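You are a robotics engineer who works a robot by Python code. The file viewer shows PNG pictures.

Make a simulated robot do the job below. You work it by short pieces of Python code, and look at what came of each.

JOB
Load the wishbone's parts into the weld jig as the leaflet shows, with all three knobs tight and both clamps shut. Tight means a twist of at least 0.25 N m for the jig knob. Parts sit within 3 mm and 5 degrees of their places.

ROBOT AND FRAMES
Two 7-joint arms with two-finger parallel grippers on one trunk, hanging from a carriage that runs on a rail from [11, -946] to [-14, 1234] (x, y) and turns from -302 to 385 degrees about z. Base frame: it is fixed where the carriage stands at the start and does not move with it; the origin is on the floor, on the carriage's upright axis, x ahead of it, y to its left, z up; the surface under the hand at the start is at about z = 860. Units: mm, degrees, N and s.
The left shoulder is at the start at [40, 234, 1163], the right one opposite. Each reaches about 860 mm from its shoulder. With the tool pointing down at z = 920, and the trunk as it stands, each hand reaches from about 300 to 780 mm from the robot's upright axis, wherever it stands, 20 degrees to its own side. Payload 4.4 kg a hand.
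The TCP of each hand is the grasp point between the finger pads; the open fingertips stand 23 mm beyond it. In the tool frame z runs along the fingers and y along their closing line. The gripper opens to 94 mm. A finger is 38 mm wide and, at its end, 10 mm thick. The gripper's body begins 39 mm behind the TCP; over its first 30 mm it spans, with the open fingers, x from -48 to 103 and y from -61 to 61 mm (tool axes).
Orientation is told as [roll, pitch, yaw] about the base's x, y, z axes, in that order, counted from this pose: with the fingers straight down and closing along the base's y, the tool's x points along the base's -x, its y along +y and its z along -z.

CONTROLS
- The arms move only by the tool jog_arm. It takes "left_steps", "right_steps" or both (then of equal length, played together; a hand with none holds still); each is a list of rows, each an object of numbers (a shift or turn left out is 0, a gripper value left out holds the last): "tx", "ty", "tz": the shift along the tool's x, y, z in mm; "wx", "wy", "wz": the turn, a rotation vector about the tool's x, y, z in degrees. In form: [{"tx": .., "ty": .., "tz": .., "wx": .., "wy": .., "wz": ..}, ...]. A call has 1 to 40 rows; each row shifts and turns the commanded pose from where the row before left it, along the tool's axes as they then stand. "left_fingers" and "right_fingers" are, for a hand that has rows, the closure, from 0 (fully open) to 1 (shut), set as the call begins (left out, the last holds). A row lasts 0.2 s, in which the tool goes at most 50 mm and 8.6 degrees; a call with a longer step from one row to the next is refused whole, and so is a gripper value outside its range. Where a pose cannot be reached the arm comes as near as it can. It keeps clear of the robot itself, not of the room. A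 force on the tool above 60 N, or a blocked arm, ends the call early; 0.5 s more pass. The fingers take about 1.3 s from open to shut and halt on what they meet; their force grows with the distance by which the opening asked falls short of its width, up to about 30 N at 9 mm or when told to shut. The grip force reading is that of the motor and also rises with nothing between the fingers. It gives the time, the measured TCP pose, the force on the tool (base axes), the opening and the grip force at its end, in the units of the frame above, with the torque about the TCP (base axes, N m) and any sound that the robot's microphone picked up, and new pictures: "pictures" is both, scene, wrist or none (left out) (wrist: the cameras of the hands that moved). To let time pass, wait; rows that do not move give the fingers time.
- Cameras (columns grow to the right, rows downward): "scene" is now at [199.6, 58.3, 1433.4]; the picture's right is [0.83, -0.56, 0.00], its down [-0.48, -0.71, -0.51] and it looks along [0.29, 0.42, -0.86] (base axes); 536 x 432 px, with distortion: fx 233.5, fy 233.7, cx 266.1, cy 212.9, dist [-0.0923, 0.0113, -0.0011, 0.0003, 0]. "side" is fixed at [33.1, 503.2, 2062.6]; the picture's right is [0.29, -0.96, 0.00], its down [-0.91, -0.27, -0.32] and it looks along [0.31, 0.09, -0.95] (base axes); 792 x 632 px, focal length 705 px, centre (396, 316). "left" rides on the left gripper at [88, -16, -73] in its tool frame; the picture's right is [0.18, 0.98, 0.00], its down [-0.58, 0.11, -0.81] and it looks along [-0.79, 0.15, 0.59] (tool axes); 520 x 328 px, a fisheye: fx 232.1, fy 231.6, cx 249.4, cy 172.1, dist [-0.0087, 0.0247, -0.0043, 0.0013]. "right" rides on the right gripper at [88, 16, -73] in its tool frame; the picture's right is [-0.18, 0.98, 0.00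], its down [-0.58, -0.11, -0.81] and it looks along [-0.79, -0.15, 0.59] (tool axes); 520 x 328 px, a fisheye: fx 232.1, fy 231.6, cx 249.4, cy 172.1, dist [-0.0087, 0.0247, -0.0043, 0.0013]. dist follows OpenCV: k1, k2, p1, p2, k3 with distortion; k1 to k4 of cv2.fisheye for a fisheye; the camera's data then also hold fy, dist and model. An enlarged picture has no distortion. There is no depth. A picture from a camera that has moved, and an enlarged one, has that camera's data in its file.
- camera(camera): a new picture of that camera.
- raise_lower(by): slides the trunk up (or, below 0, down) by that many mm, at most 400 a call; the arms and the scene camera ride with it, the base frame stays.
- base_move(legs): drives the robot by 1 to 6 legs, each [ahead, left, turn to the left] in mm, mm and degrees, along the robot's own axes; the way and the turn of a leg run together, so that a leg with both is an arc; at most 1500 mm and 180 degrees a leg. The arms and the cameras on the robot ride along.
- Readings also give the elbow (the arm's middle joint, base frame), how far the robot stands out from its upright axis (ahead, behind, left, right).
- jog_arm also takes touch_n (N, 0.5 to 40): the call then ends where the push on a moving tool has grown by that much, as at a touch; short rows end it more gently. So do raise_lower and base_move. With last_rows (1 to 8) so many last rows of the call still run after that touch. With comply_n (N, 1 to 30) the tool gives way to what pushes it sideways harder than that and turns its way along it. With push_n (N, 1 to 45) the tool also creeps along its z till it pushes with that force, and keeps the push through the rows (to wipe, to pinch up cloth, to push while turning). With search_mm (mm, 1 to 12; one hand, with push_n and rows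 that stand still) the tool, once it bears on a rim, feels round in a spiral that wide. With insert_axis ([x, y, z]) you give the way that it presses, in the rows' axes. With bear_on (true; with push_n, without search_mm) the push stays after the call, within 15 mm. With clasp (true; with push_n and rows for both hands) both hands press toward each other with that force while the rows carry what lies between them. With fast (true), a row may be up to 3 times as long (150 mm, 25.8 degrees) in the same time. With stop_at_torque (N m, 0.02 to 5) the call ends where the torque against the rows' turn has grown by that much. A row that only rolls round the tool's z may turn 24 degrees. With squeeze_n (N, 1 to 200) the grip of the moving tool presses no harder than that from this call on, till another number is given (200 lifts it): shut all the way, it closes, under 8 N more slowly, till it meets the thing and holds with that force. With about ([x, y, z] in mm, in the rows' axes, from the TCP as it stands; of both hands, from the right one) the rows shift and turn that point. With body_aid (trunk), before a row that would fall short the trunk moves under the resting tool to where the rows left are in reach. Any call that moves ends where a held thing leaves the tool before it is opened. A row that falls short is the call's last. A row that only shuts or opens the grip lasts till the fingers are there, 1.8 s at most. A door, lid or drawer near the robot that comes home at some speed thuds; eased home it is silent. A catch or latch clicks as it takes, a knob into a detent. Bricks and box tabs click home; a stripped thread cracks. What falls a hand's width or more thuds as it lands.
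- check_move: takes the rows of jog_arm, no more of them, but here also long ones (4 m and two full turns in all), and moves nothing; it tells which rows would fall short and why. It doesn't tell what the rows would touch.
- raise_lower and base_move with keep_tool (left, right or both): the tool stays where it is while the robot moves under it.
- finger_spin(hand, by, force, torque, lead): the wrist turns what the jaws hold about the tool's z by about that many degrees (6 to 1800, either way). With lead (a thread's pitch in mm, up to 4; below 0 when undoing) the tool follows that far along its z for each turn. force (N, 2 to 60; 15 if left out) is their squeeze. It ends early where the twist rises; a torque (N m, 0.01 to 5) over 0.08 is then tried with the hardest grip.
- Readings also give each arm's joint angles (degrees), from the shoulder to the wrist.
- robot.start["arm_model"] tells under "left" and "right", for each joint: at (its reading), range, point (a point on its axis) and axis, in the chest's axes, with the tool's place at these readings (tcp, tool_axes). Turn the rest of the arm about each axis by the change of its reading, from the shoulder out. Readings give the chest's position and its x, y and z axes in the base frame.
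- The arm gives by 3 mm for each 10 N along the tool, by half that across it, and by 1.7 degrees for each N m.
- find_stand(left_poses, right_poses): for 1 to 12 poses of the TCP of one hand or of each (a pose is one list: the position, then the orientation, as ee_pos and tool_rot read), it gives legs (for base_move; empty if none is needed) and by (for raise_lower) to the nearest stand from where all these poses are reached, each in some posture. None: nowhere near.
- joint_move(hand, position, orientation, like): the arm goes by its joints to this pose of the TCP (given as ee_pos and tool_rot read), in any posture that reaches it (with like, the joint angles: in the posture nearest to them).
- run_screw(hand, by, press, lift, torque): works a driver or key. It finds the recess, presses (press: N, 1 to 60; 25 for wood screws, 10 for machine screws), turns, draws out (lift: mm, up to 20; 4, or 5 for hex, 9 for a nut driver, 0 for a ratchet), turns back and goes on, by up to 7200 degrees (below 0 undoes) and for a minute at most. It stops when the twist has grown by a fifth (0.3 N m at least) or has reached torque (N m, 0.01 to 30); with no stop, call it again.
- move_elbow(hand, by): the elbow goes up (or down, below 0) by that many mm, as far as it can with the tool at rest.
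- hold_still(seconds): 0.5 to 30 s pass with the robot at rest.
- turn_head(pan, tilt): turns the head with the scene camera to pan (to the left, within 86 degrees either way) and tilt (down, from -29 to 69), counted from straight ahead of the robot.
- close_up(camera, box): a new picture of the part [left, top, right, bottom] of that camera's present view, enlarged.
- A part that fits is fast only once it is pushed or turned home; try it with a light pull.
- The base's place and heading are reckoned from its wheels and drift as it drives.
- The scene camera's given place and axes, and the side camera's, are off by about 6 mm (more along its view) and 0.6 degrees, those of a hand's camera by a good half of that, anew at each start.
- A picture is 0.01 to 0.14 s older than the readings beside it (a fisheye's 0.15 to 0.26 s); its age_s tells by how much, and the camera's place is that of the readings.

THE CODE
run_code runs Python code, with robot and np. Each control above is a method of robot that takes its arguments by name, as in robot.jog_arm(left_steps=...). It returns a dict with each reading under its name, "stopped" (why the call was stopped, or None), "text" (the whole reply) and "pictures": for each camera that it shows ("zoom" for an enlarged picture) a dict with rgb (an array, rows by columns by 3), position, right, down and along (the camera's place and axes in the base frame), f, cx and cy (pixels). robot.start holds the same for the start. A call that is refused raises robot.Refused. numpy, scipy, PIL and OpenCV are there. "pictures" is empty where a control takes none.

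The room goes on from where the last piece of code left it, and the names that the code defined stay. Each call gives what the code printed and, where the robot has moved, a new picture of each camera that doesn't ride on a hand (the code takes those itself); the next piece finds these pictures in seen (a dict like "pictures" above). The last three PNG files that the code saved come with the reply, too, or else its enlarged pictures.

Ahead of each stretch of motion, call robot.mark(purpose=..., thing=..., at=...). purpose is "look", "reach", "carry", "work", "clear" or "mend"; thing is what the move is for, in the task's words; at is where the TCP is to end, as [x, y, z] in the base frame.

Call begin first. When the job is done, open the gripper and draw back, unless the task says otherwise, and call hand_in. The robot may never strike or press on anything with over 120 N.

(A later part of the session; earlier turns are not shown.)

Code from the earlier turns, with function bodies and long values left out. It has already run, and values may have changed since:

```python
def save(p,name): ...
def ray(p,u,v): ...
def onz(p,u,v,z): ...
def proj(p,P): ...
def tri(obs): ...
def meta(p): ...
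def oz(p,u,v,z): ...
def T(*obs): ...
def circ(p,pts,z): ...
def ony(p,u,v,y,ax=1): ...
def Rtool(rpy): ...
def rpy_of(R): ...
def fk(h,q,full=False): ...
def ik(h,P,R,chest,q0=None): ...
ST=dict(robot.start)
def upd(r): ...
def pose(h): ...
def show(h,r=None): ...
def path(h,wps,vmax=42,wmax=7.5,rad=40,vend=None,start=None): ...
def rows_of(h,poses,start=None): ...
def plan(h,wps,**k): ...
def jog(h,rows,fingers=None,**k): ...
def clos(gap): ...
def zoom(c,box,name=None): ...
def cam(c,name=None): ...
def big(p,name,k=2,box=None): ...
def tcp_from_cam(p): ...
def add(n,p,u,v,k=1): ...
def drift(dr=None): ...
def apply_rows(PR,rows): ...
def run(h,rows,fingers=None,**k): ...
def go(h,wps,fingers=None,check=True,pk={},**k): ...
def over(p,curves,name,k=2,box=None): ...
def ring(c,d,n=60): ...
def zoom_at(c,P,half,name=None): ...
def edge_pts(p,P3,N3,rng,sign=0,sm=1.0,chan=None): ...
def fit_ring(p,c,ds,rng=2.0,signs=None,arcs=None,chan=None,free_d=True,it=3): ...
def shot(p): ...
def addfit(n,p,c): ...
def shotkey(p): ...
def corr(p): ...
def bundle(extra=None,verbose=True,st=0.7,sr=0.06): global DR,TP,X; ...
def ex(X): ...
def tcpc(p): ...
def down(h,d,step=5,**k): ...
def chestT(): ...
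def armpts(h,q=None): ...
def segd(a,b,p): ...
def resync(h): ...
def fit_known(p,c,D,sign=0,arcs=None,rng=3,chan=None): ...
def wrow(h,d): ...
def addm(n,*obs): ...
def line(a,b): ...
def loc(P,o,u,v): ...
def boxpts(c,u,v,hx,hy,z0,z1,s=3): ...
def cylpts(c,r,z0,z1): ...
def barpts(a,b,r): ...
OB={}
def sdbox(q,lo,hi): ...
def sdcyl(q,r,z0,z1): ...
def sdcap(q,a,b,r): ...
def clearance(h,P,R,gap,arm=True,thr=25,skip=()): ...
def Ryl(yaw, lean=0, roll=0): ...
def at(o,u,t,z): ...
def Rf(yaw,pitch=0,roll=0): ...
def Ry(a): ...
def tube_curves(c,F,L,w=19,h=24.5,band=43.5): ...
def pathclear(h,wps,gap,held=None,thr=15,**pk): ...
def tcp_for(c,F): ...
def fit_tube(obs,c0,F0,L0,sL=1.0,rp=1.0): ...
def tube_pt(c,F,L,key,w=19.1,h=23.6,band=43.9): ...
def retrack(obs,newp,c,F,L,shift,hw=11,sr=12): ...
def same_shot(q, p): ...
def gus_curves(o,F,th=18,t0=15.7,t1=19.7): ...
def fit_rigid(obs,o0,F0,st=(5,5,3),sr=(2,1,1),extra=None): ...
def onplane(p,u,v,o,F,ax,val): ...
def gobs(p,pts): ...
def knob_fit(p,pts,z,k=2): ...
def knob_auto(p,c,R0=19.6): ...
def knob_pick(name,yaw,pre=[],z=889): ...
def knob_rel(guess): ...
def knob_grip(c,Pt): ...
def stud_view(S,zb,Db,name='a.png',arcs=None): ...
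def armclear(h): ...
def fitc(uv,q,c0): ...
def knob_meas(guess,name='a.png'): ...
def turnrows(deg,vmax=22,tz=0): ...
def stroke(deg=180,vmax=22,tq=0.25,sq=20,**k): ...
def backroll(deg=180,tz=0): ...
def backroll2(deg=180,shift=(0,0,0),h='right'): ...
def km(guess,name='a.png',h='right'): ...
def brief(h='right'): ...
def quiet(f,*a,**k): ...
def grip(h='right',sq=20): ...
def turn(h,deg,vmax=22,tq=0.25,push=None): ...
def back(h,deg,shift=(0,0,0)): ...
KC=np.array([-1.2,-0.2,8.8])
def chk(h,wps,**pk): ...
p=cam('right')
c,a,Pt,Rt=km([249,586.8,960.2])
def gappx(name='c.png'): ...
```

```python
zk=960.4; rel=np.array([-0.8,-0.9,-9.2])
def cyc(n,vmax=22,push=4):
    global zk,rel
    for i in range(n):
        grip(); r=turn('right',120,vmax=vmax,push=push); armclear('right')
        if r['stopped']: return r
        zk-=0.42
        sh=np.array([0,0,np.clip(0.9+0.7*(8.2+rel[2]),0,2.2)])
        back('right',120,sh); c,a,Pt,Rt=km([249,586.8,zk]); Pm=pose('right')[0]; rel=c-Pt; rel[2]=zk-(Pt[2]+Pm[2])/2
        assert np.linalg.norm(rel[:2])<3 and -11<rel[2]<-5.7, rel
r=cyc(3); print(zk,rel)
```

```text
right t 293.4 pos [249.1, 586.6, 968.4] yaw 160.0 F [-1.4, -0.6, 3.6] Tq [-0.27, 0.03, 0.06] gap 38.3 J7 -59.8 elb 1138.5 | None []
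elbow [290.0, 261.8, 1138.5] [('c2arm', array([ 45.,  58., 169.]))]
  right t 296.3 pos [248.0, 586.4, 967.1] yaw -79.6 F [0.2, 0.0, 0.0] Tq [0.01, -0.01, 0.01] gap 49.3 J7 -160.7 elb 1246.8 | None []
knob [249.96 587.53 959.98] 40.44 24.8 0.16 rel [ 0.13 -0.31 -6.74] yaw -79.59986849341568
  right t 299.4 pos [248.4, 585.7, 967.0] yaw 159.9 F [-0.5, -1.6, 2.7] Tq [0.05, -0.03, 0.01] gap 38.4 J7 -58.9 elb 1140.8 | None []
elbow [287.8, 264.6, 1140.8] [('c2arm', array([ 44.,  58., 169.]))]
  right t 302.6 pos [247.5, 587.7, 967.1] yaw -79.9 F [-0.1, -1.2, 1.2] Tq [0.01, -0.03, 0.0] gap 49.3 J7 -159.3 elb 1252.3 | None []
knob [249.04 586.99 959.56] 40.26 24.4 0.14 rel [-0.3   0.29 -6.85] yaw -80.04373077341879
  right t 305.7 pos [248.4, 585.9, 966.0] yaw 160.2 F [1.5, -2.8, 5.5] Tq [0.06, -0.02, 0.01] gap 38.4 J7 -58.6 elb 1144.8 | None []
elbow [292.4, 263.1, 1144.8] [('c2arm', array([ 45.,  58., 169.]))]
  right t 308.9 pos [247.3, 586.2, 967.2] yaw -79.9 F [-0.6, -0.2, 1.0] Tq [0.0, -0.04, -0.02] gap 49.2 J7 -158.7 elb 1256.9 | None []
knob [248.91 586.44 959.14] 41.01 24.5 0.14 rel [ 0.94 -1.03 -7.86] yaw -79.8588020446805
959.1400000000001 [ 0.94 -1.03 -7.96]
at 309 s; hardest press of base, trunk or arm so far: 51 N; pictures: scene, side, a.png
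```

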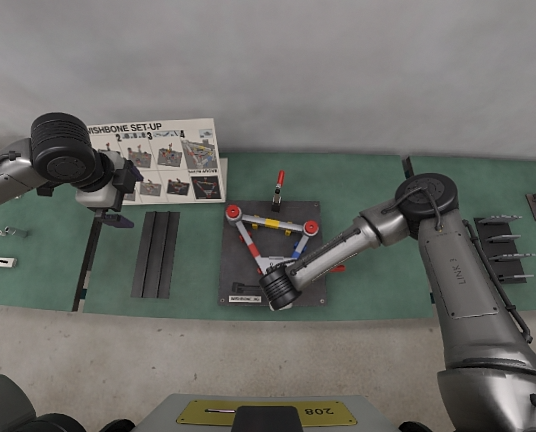

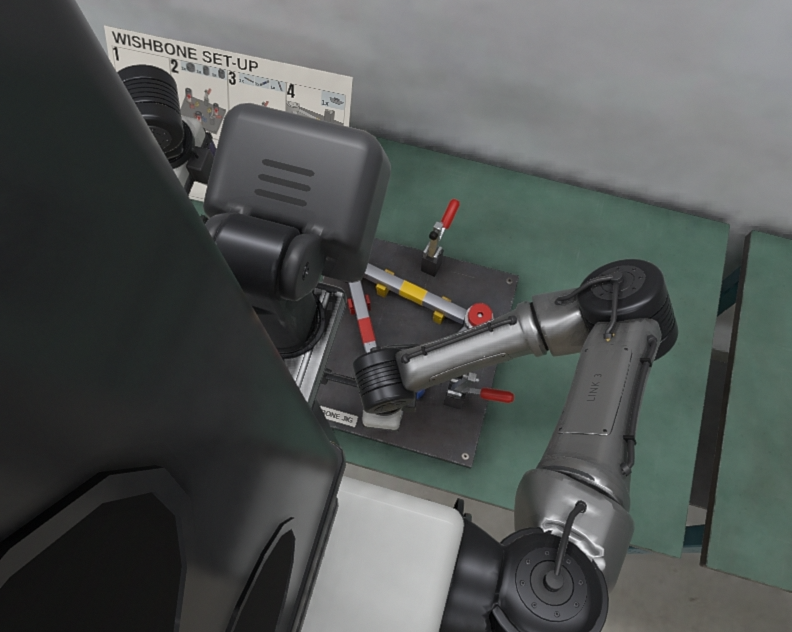

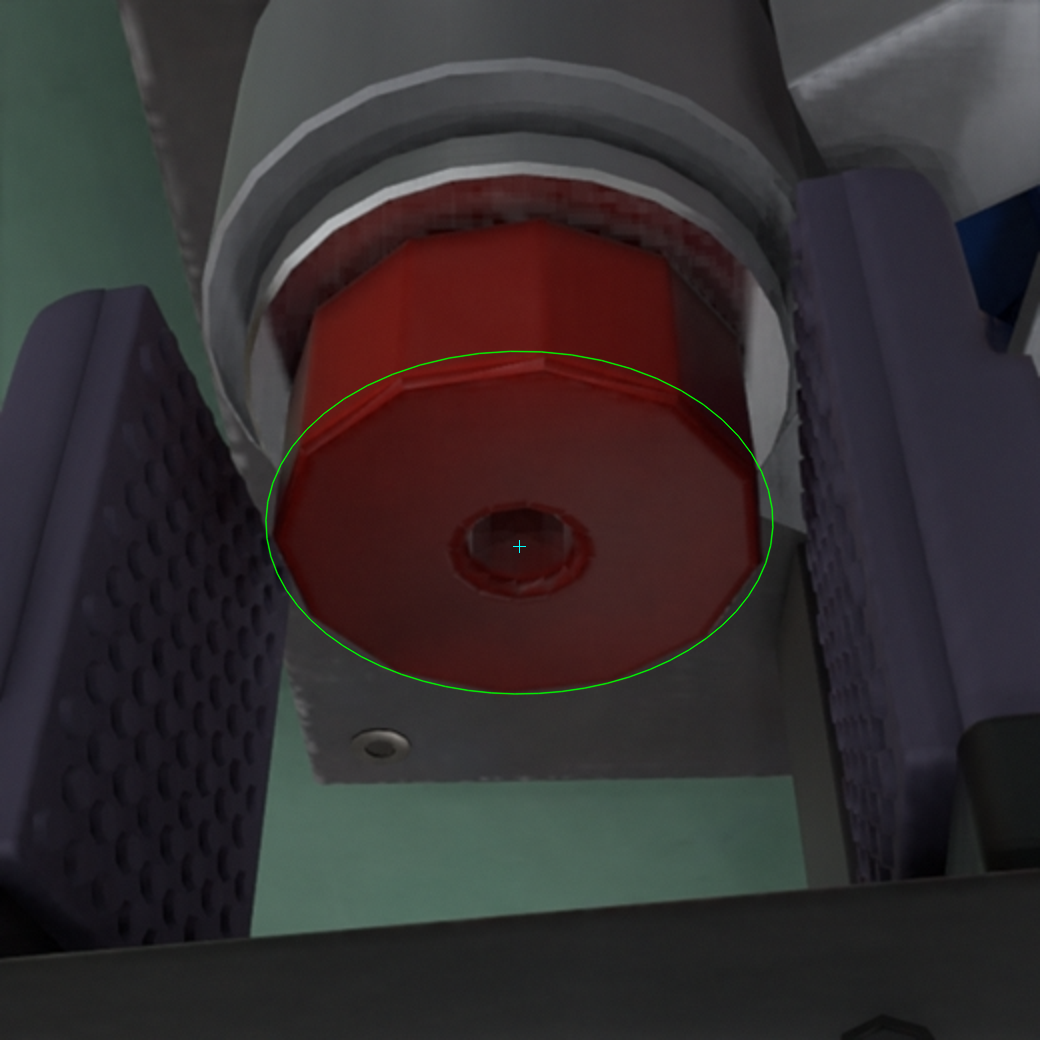

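```python
r=cyc(3); print(zk,rel)
```

```text
right t 312.0 pos [248.7, 585.1, 966.9] yaw 160.5 F [3.1, -3.5, 5.6] Tq [0.05, 0.05, 0.06] gap 38.2 J7 -57.9 elb 1145.1 | None []
elbow [297.7, 265.0, 1145.1] [('c2arm', array([ 46.,  60., 170.]))]
  right t 315.6 pos [247.8, 587.3, 965.8] yaw -79.9 F [-0.3, -0.1, 0.3] Tq [0.02, -0.03, -0.02] gap 49.3 J7 -157.9 elb 1263.4 | None []
knob [249.64 588.2  958.72] 40.51 24.8 0.11 rel [ 0.53  0.16 -6.71] yaw -79.94952127987285
  right t 318.6 pos [248.4, 586.6, 965.4] yaw 159.9 F [0.7, -2.8, 6.4] Tq [0.0, 0.04, 0.05] gap 38.5 J7 -56.9 elb 1150.1 | None []
elbow [297.5, 264.0, 1150.1] [('c2arm', array([ 46.,  60., 171.]))]
  right t 322.1 pos [247.2, 585.3, 964.6] yaw -79.9 F [0.3, 1.0, -1.2] Tq [-0.01, 0.02, 0.03] gap 49.3 J7 -157.2 elb 1266.5 | None []
knob [250.54 589.21 958.3 ] 40.72 27.2 0.12 rel [ 3.46  3.11 -6.94] yaw -79.91498351516664
Traceback (most recent call last):
  File "code142", line 1, in <module>
    r=cyc(3); print(zk,rel)
  File "code141", line 10, in cyc
    assert np.linalg.norm(rel[:2])<3 and -11<rel[2]<-5.7, rel
           ^^^^^^^^^^^^^^^^^^^^^^^^^^^^^^^^^^^^^^^^^^^^^
AssertionError: [ 3.46  3.11 -6.62]
at 322 s; hardest press of base, trunk or arm so far: 51 N; pictures: scene, side, a.png
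```

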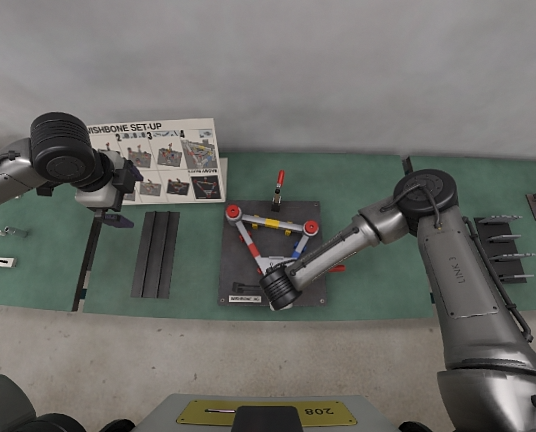

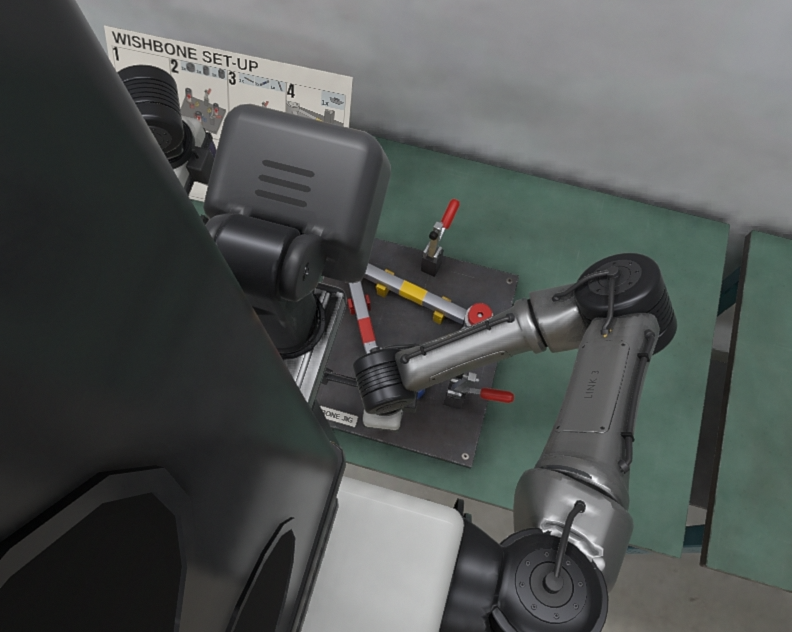

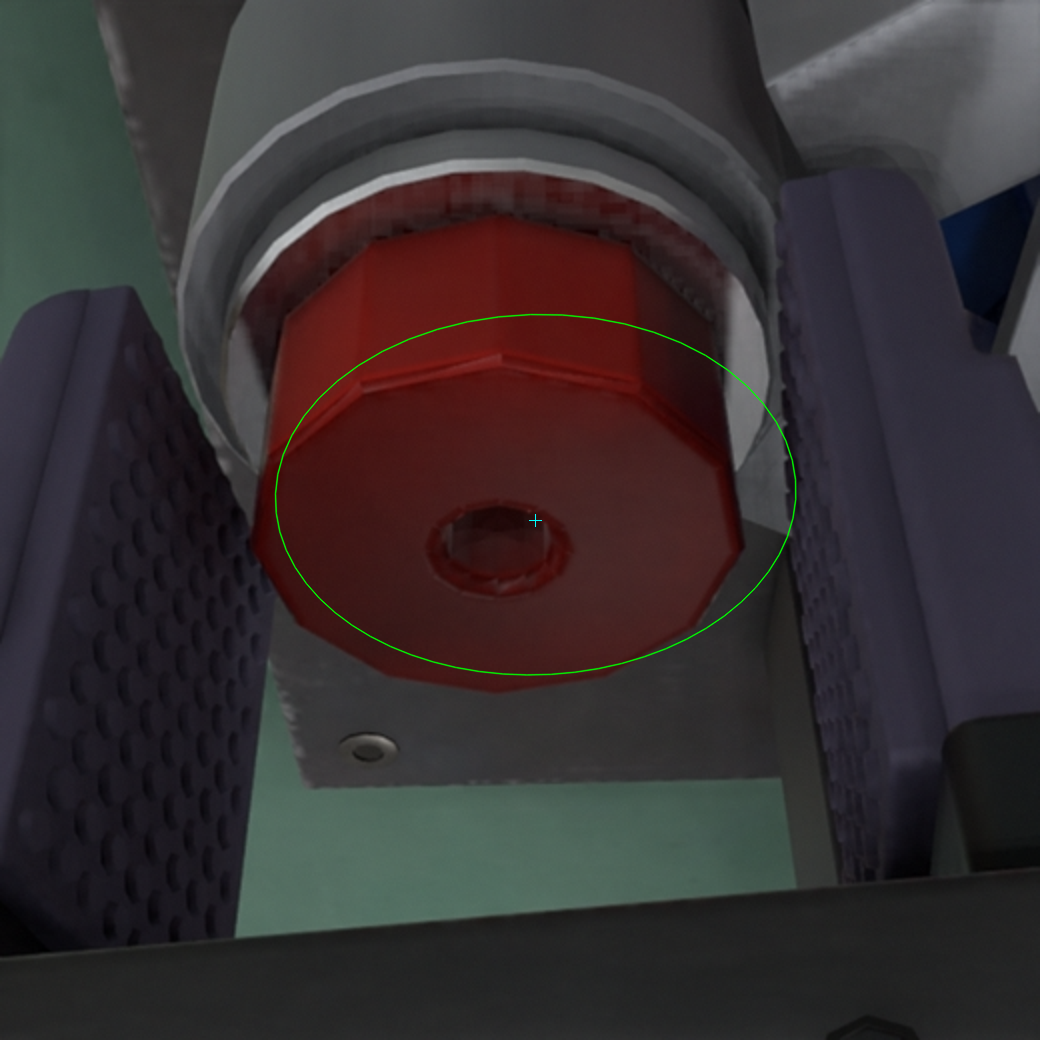

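```python
def km(guess,name='a.png',h='right'):
    Z=zoom_at(h,guess,75); Pt,Rt=tcp_from_cam(Z); q=corr(Z); res=[]
    g0=np.array([Pt[0],Pt[1],guess[2]])
    for dx in(-1.5,0,1.5):
        for dy in(-1.5,0,1.5):
            c,D,a,e=knob_auto(Z,g0+[dx,dy,0]); c,D,a,e=knob_auto(Z,c); res.append((c,D,a,e))
    med=np.median([r[0] for r in res],0)
    c,D,a,e=min(res,key=lambda r:r[3]+0.05*abs(r[1]-40)+0.15*np.linalg.norm(r[0]-med))
    over(Z,[ring(c,D),c],name,2); print('knob',c,D,a,e,'rel',c-Pt,'yaw',rpy_of(Rt)[2]); return c,a,Pt,Rt
c,a,Pt,Rt=km([249,586.8,zk],'b.png'); rel=c-Pt; rel[2]=-7.6
quiet(run,'right',[wrow('right',[np.clip(rel[0],-1,1),np.clip(rel[1],-1,1),1.0])]+[{}]*4,fingers=1.0,squeeze_n=20); brief(); assert 37<ST['right_finger_gap']<40.2
r=turn('right',120,push=4)
if not r['stopped']:
    zk-=0.42; back('right',120,(0,0,1.6)); c,a,Pt,Rt=km([249,586.8,zk]); rel=c-Pt
    if np.linalg.norm(rel[:2])<3 and rel[2]<-5.7: r=cyc(1,vmax=16)
print(zk,rel)
```

```text
knob [247.53 586.39 958.3 ] 40.65 28.8 0.14 rel [ 0.45  0.29 -6.94] yaw -79.91498351516664
  right t 323.3 pos [248.8, 586.9, 966.6] yaw -79.9 F [-0.1, 0.4, -0.2] Tq [0.08, -0.15, -0.03] gap 38.5 J7 -157.4 elb 1266.1 | None []
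  right t 325.3 pos [248.7, 587.2, 966.1] yaw 160.1 F [-1.1, 0.7, 2.6] Tq [-0.06, 0.0, 0.08] gap 38.3 J7 -56.3 elb 1154.4 | None []
  right t 328.1 pos [247.3, 585.0, 966.2] yaw -80.0 F [0.3, 0.1, 0.2] Tq [-0.01, 0.01, 0.0] gap 48.5 J7 -156.5 elb 1267.9 | None []
knob [248.34 587.8  957.88] 40.59 28.1 0.16 rel [ 0.18  0.25 -8.62] yaw -79.95321282363504
  right t 331.3 pos [249.9, 586.7, 967.5] yaw 160.1 F [-0.3, -0.4, 3.8] Tq [0.0, -0.03, 0.03] gap 38.5 J7 -55.6 elb 1155.1 | None []
elbow [310.0, 269.1, 1155.1] [('c2arm', array([ 48.,  61., 171.]))]
  right t 334.2 pos [247.2, 587.1, 964.1] yaw -79.9 F [-0.9, -0.1, 0.0] Tq [-0.04, 0.03, -0.01] gap 48.6 J7 -155.9 elb 1273.3 | None []
knob [247.76 585.97 957.46] 40.66 27.0 0.16 rel [ 0.43 -1.28 -7.81] yaw -79.93779003548767
957.4600000000003 [ 0.43 -1.28 -7.22]
at 334 s; hardest press of base, trunk or arm so far: 51 N; pictures: scene, side, b.png, a.png
```

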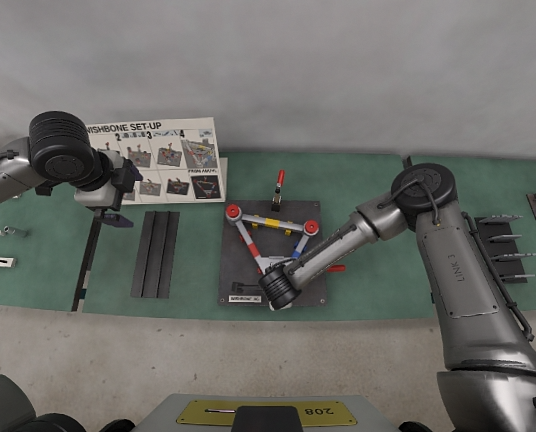

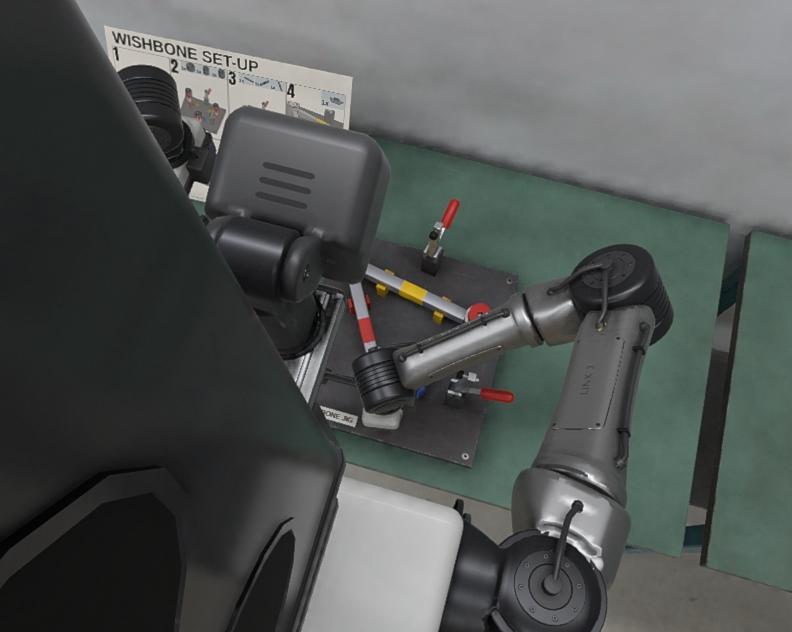

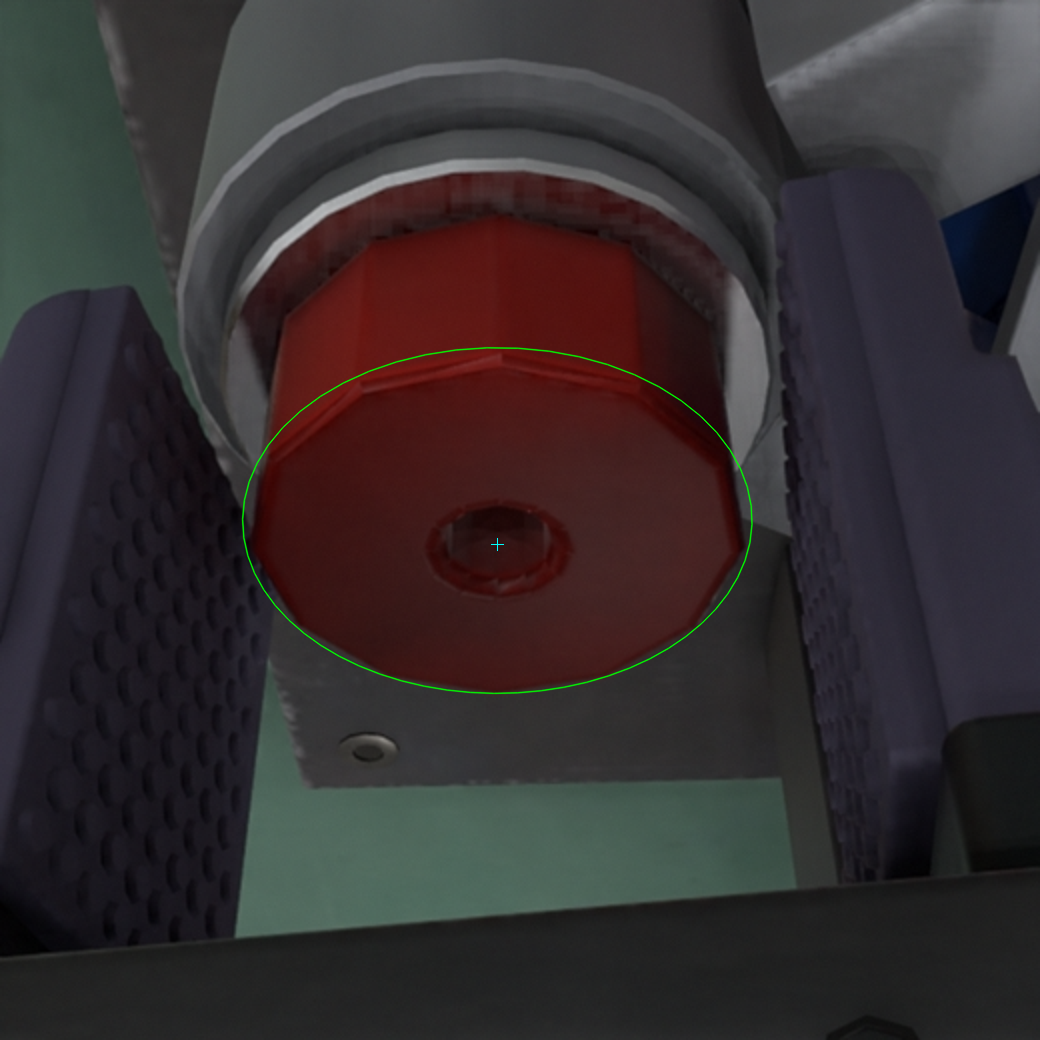

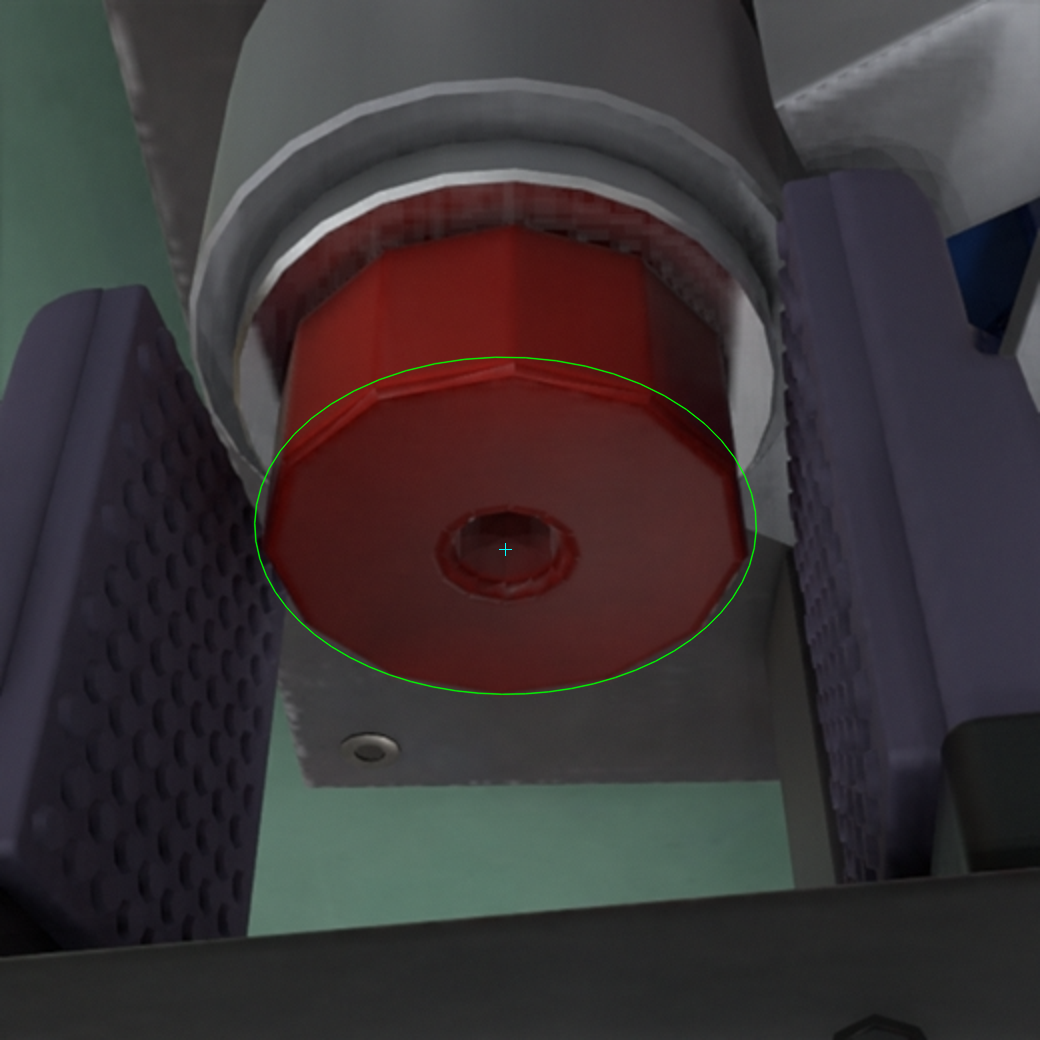

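```python
r=cyc(2,vmax=14,push=3); print(zk,rel)
if r is not None: c,a,Pt,Rt=km([249,586.8,zk-0.3])
```

```text
right t 337.0 pos [248.7, 587.1, 964.4] yaw -132.8 F [-2.1, 0.2, 0.4] Tq [-0.18, -0.12, 0.05] gap 38.4 J7 -111.3 elb 1222.0 | stopped in row 6 (right hand): the torque grew by the amount asked; the commanded pose is now the measured one []
elbow [363.7, 297.8, 1222.0] []
957.4600000000003 [ 0.43 -1.28 -7.22]
knob [250.27 586.84 957.16] 39.96 3.1 0.1 rel [ 0.64  0.35 -6.63] yaw -132.78242566919442
at 337 s; hardest press of base, trunk or arm so far: 51 N; pictures: scene, side, a.png
```

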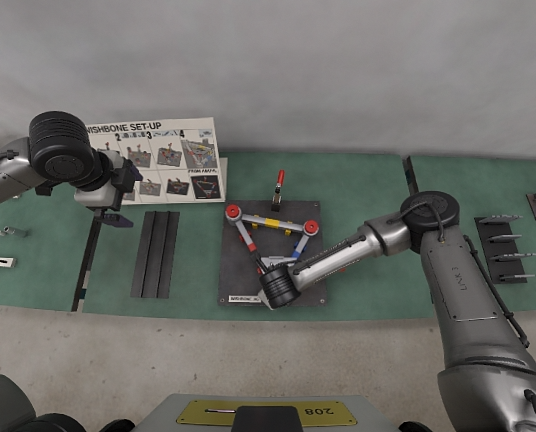

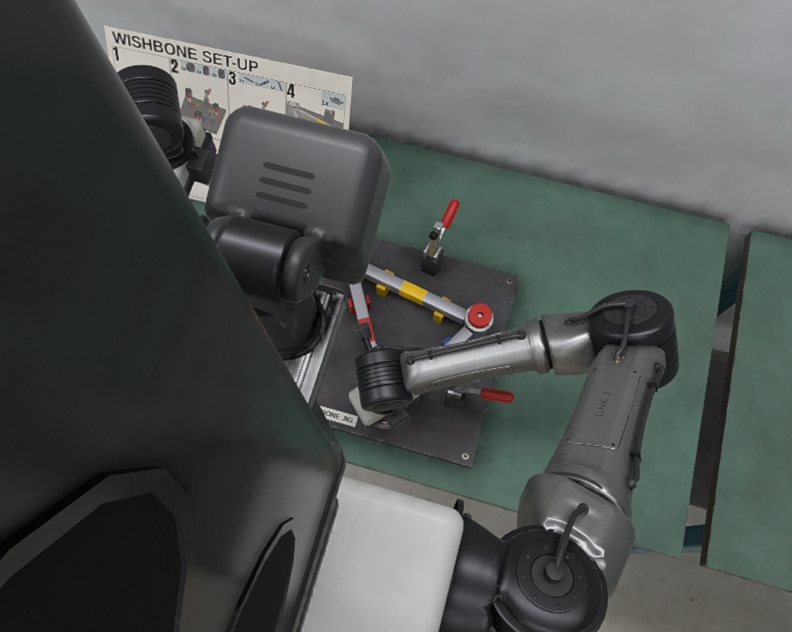

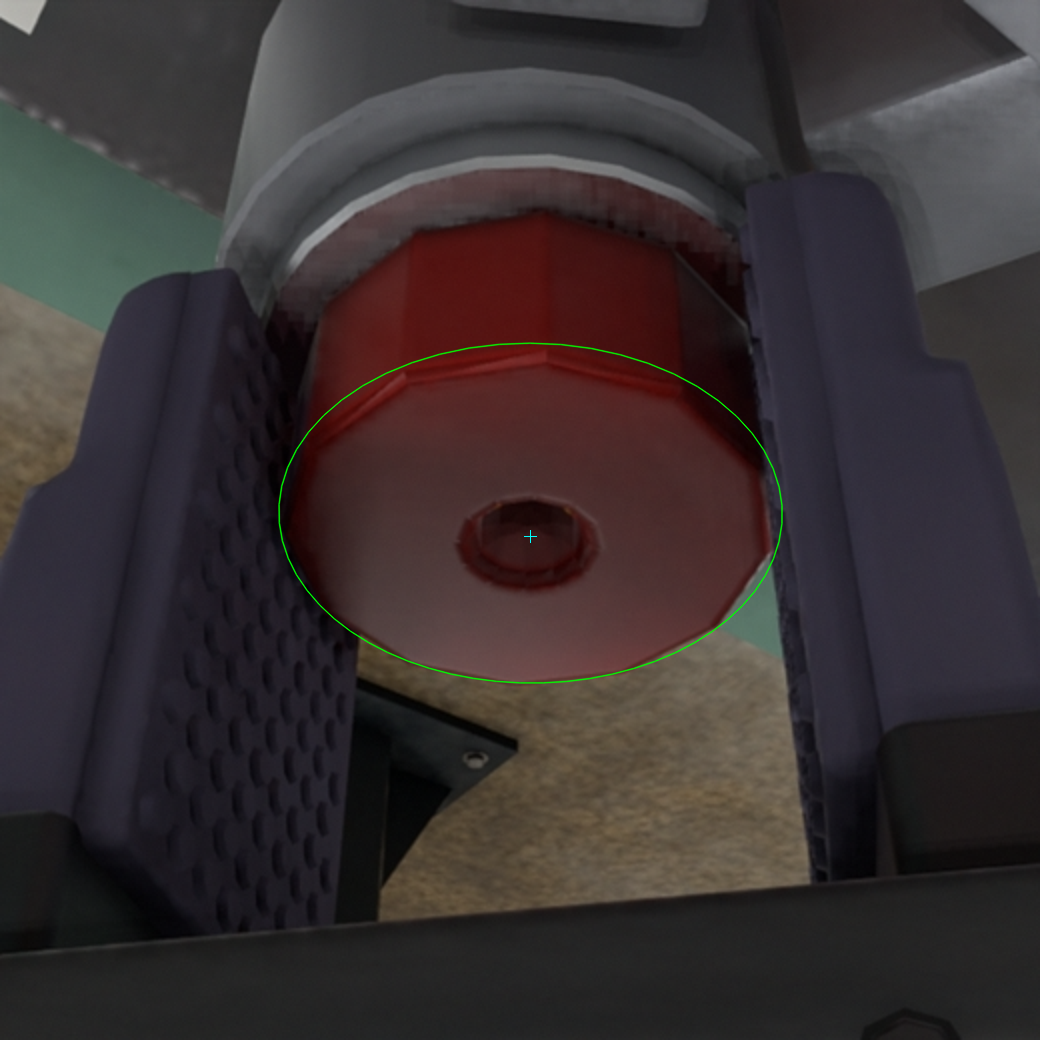

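```python
r=quiet(run,'right',[{}]+[dict(wz=1.0)]*2+[{}]*2,fingers=1.0,squeeze_n=200); brief()
for i in range(4):
    if ST['right_torque'][2]>0.48: break
    r=quiet(run,'right',[dict(wz=float(np.clip((0.6-ST['right_torque'][2])*5,0.8,2.5)))]+[{}]*2); brief()
c,a,Pt,Rt=km([249,586.8,957],'b.png')
```

```text
right t 338.1 pos [248.9, 587.1, 964.3] yaw -133.5 F [1.2, -2.0, 0.4] Tq [0.1, 0.05, 0.62] gap 38.4 J7 -110.7 elb 1219.3 | None []
knob [250.23 587.23 957.  ] 40.25 3.4 0.12 rel [ 0.06 -0.16 -7.06] yaw -133.41656648676457
at 338 s; hardest press of base, trunk or arm so far: 51 N; pictures: scene, side, b.png
```

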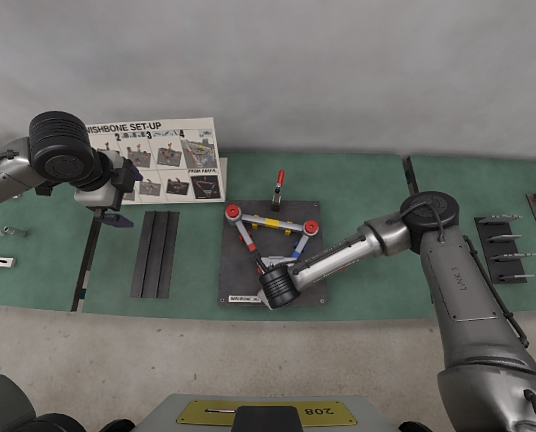

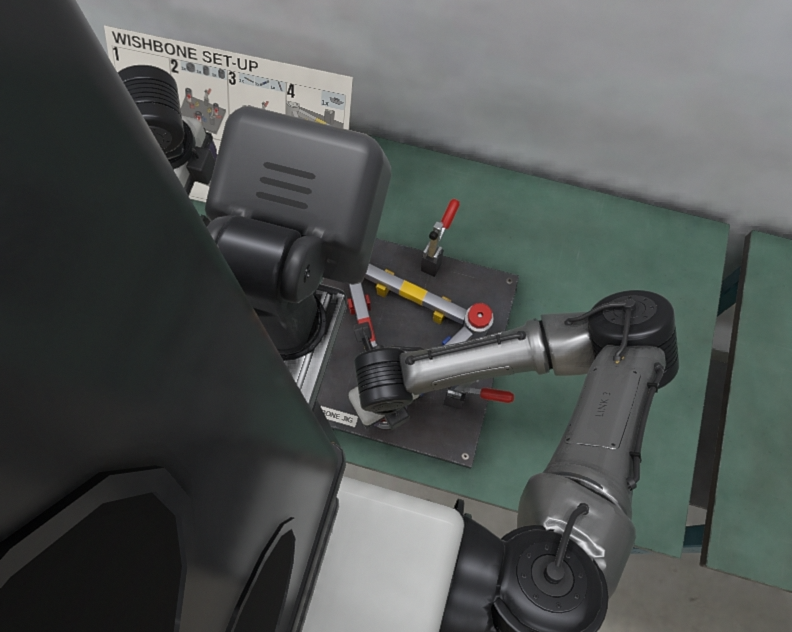

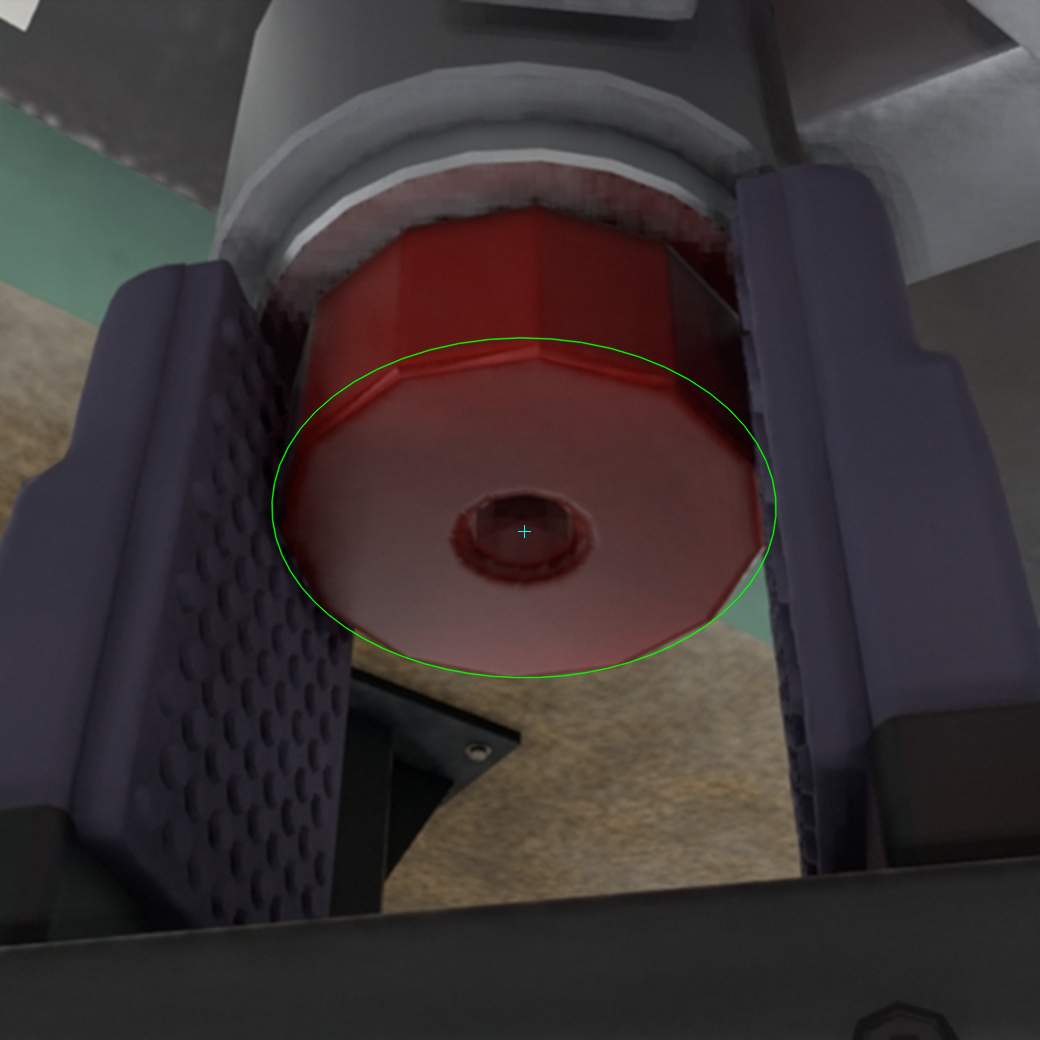

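```python
Z1=zoom('scene',[130,158,222,204],'a.png')
Z2=zoom('scene',[252,160,306,220],'b.png')
p=cam('left'); big(p,'c.png')
print(ST['left_ee_pos'],ST['left_tool_rot'],ST['chest position'])
for n in ('c1base','c1arm','c1handle','c2base','c2arm','c2handle'): print(n,OB[n].min(0),OB[n].max(0))
```

```text
[403.2, 902.9, 1234.6] [-0.3, 0.1, -88.5] [-7.7, 611.9, 1389.3]
c1base [511.23 571.53 880.  ] [545.77 604.47 967.  ]
c1arm [516.02 577.16 954.13] [ 548.1   598.34 1035.29]
c1handle [523.93 564.45 950.2 ] [ 615.59  593.76 1003.85]
c2base [294. 470. 880.] [322. 500. 970.]
c2arm [299.68 463.3  957.59] [ 316.32  496.2  1057.15]
c2handle [298.75 397.97 953.68] [ 319.05  490.44 1007.38]
at 338 s; hardest press of base, trunk or arm so far: 51 N; pictures: a.png, b.png, c.png
```

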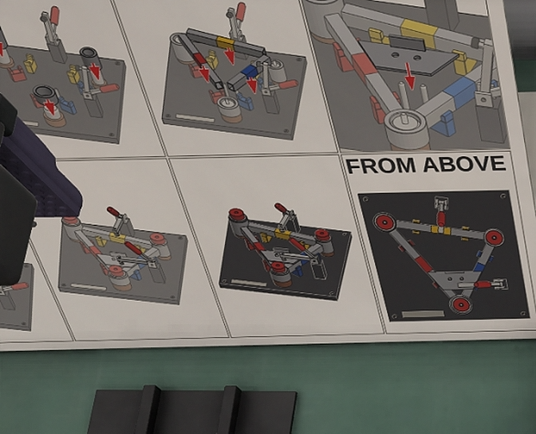

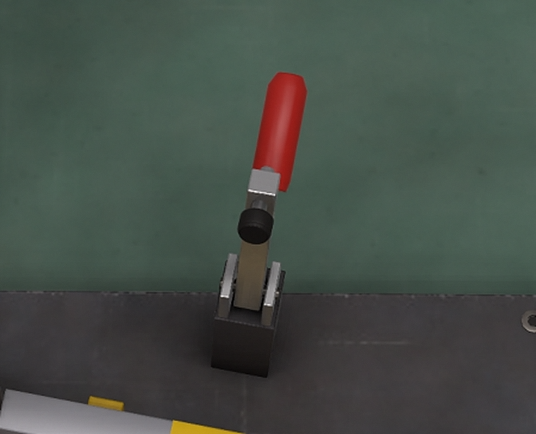

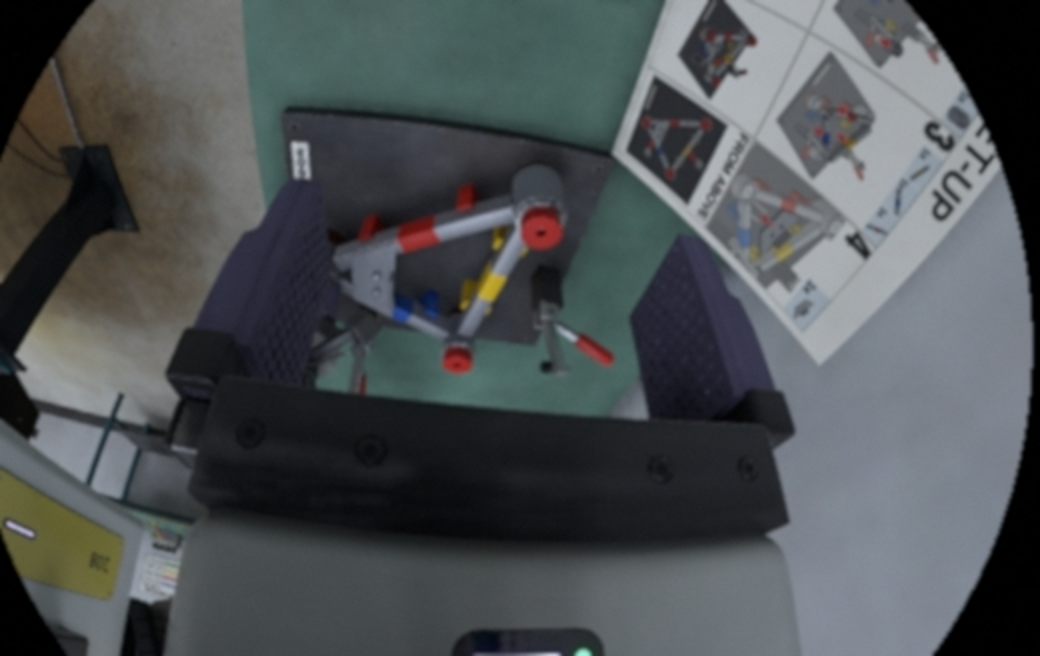

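```python
ZC=zoom_at('left',[555,582,985],42); big(ZC,'a.png')
Z1=zoom('scene',[163,176,196,199]); big(Z1,'b.png')
Z2=zoom('scene',[137,176,170,199]); big(Z2,'c.png')
```

```text
at 338 s; hardest press of base, trunk or arm so far: 51 N; pictures: a.png, b.png, c.png
```

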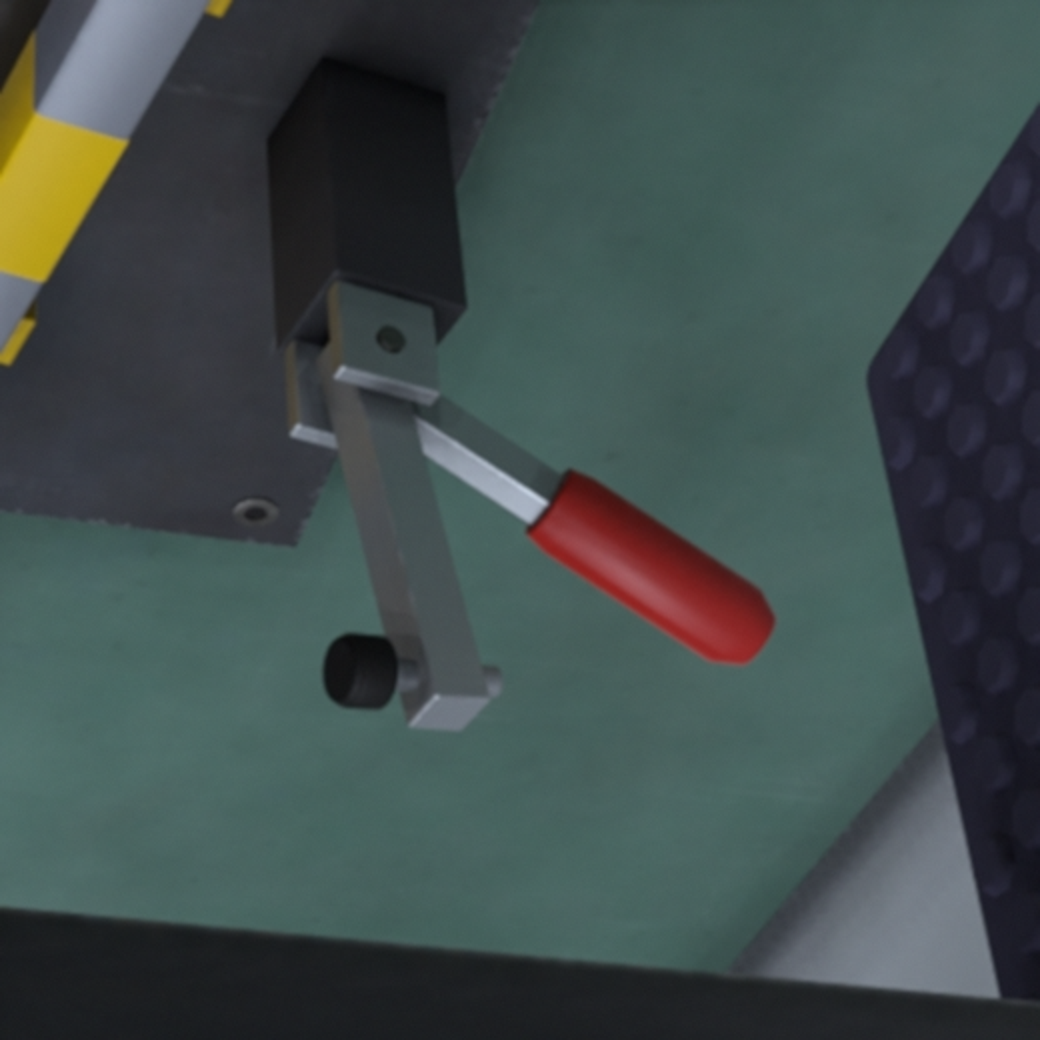

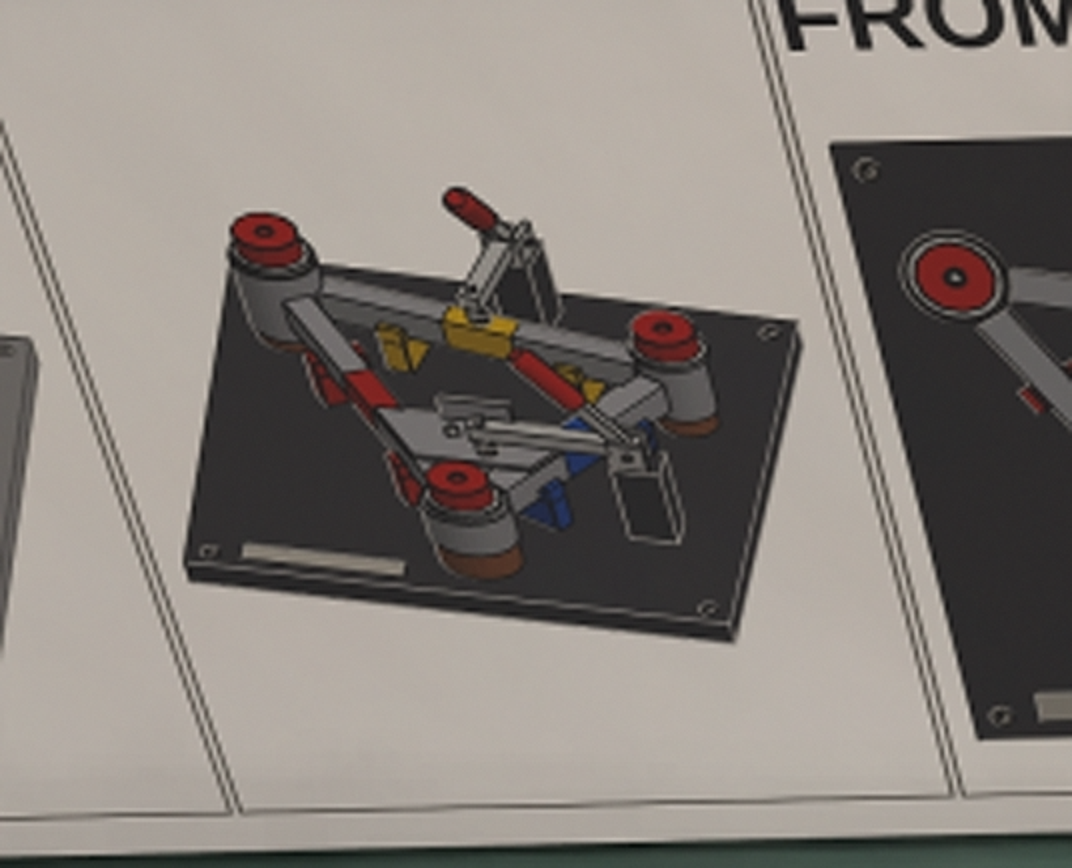

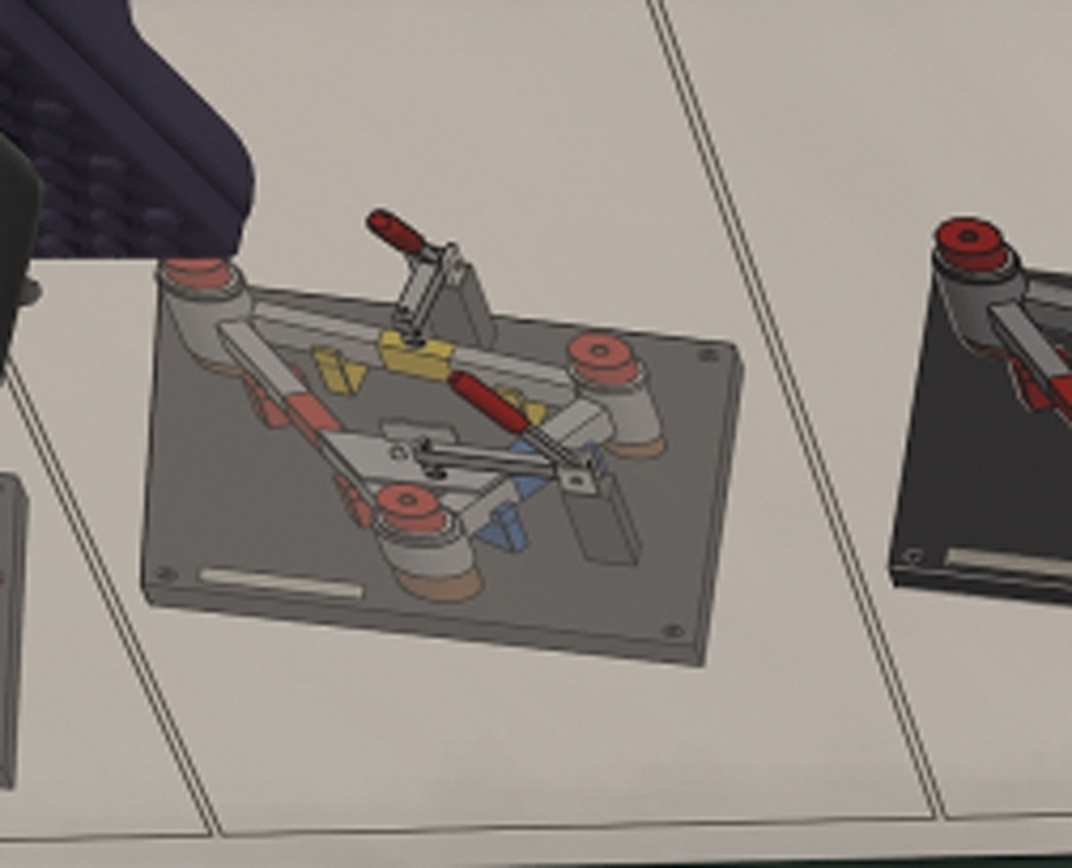

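```python
C1=dict(p=np.array([526.5,588,955.6]),az=-10.3); C2=dict(p=np.array([308,488,959.]),az=-89.4)
def cpt(C,r,th,s=0):
    a=np.radians(C['az']); u=np.array([np.cos(a),np.sin(a),0]); h=np.array([-u[1],u[0],0]); t=np.radians(th)
    return C['p']+r*(np.cos(t)*u+np.sin(t)*np.array([0,0,1.]))+s*h
def cmodel(C,th,La):
    return [np.array([cpt(C,0,th),cpt(C,95,th)]),cpt(C,48,th),cpt(C,95,th),np.array([cpt(C,0,th+55),cpt(C,La,th+55)]),cpt(C,0,0,13),cpt(C,0,0,-13)]
over(ZC,cmodel(C1,25,78),'a.png',2)
Zs=zoom_at('scene',[560,582,980],30); over(Zs,cmodel(C1,25,78),'b.png',2)
def ctool(C,th,psi,r=80,flip=False):
    # psi: direction from the TCP to the wrist, counted like th; flip False: camera on the outer side
    yaw=C['az']+(0 if flip else 180); lean=(90-psi) if flip else (psi-90)
    return cpt(C,r,th),Ryl(yaw,lean)
P0,R0=ctool(C1,25,77); print(P0,R0[:,2],rpy_of(R0))
print(clearance('right',P0,R0,40,thr=50))
print(clearance('right',P0-R0[:,2]*45,R0,40,thr=50))
P1,R1=ctool(C1,125,112); print(P1,rpy_of(R1),clearance('right',P1,R1,18,thr=50,skip=('c1arm','c1handle')))
```

```text
[597.84 575.04 989.41] [-0.22  0.04 -0.97] [  0.  -13.  169.7]
[('c1base', 'finger', 32.6), ('c1arm', 'bump', 33.1), ('c1handle', 'finger', 8.8)]
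[('c1arm', 'finger', 41.5), ('c1handle', 'finger', 14.4)]
[ 481.35  596.2  1021.13] [  0.   22.  169.7] [('c1base', 'finger', 39.5)]
at 338 s; hardest press of base, trunk or arm so far: 51 N; pictures: a.png, b.png
```

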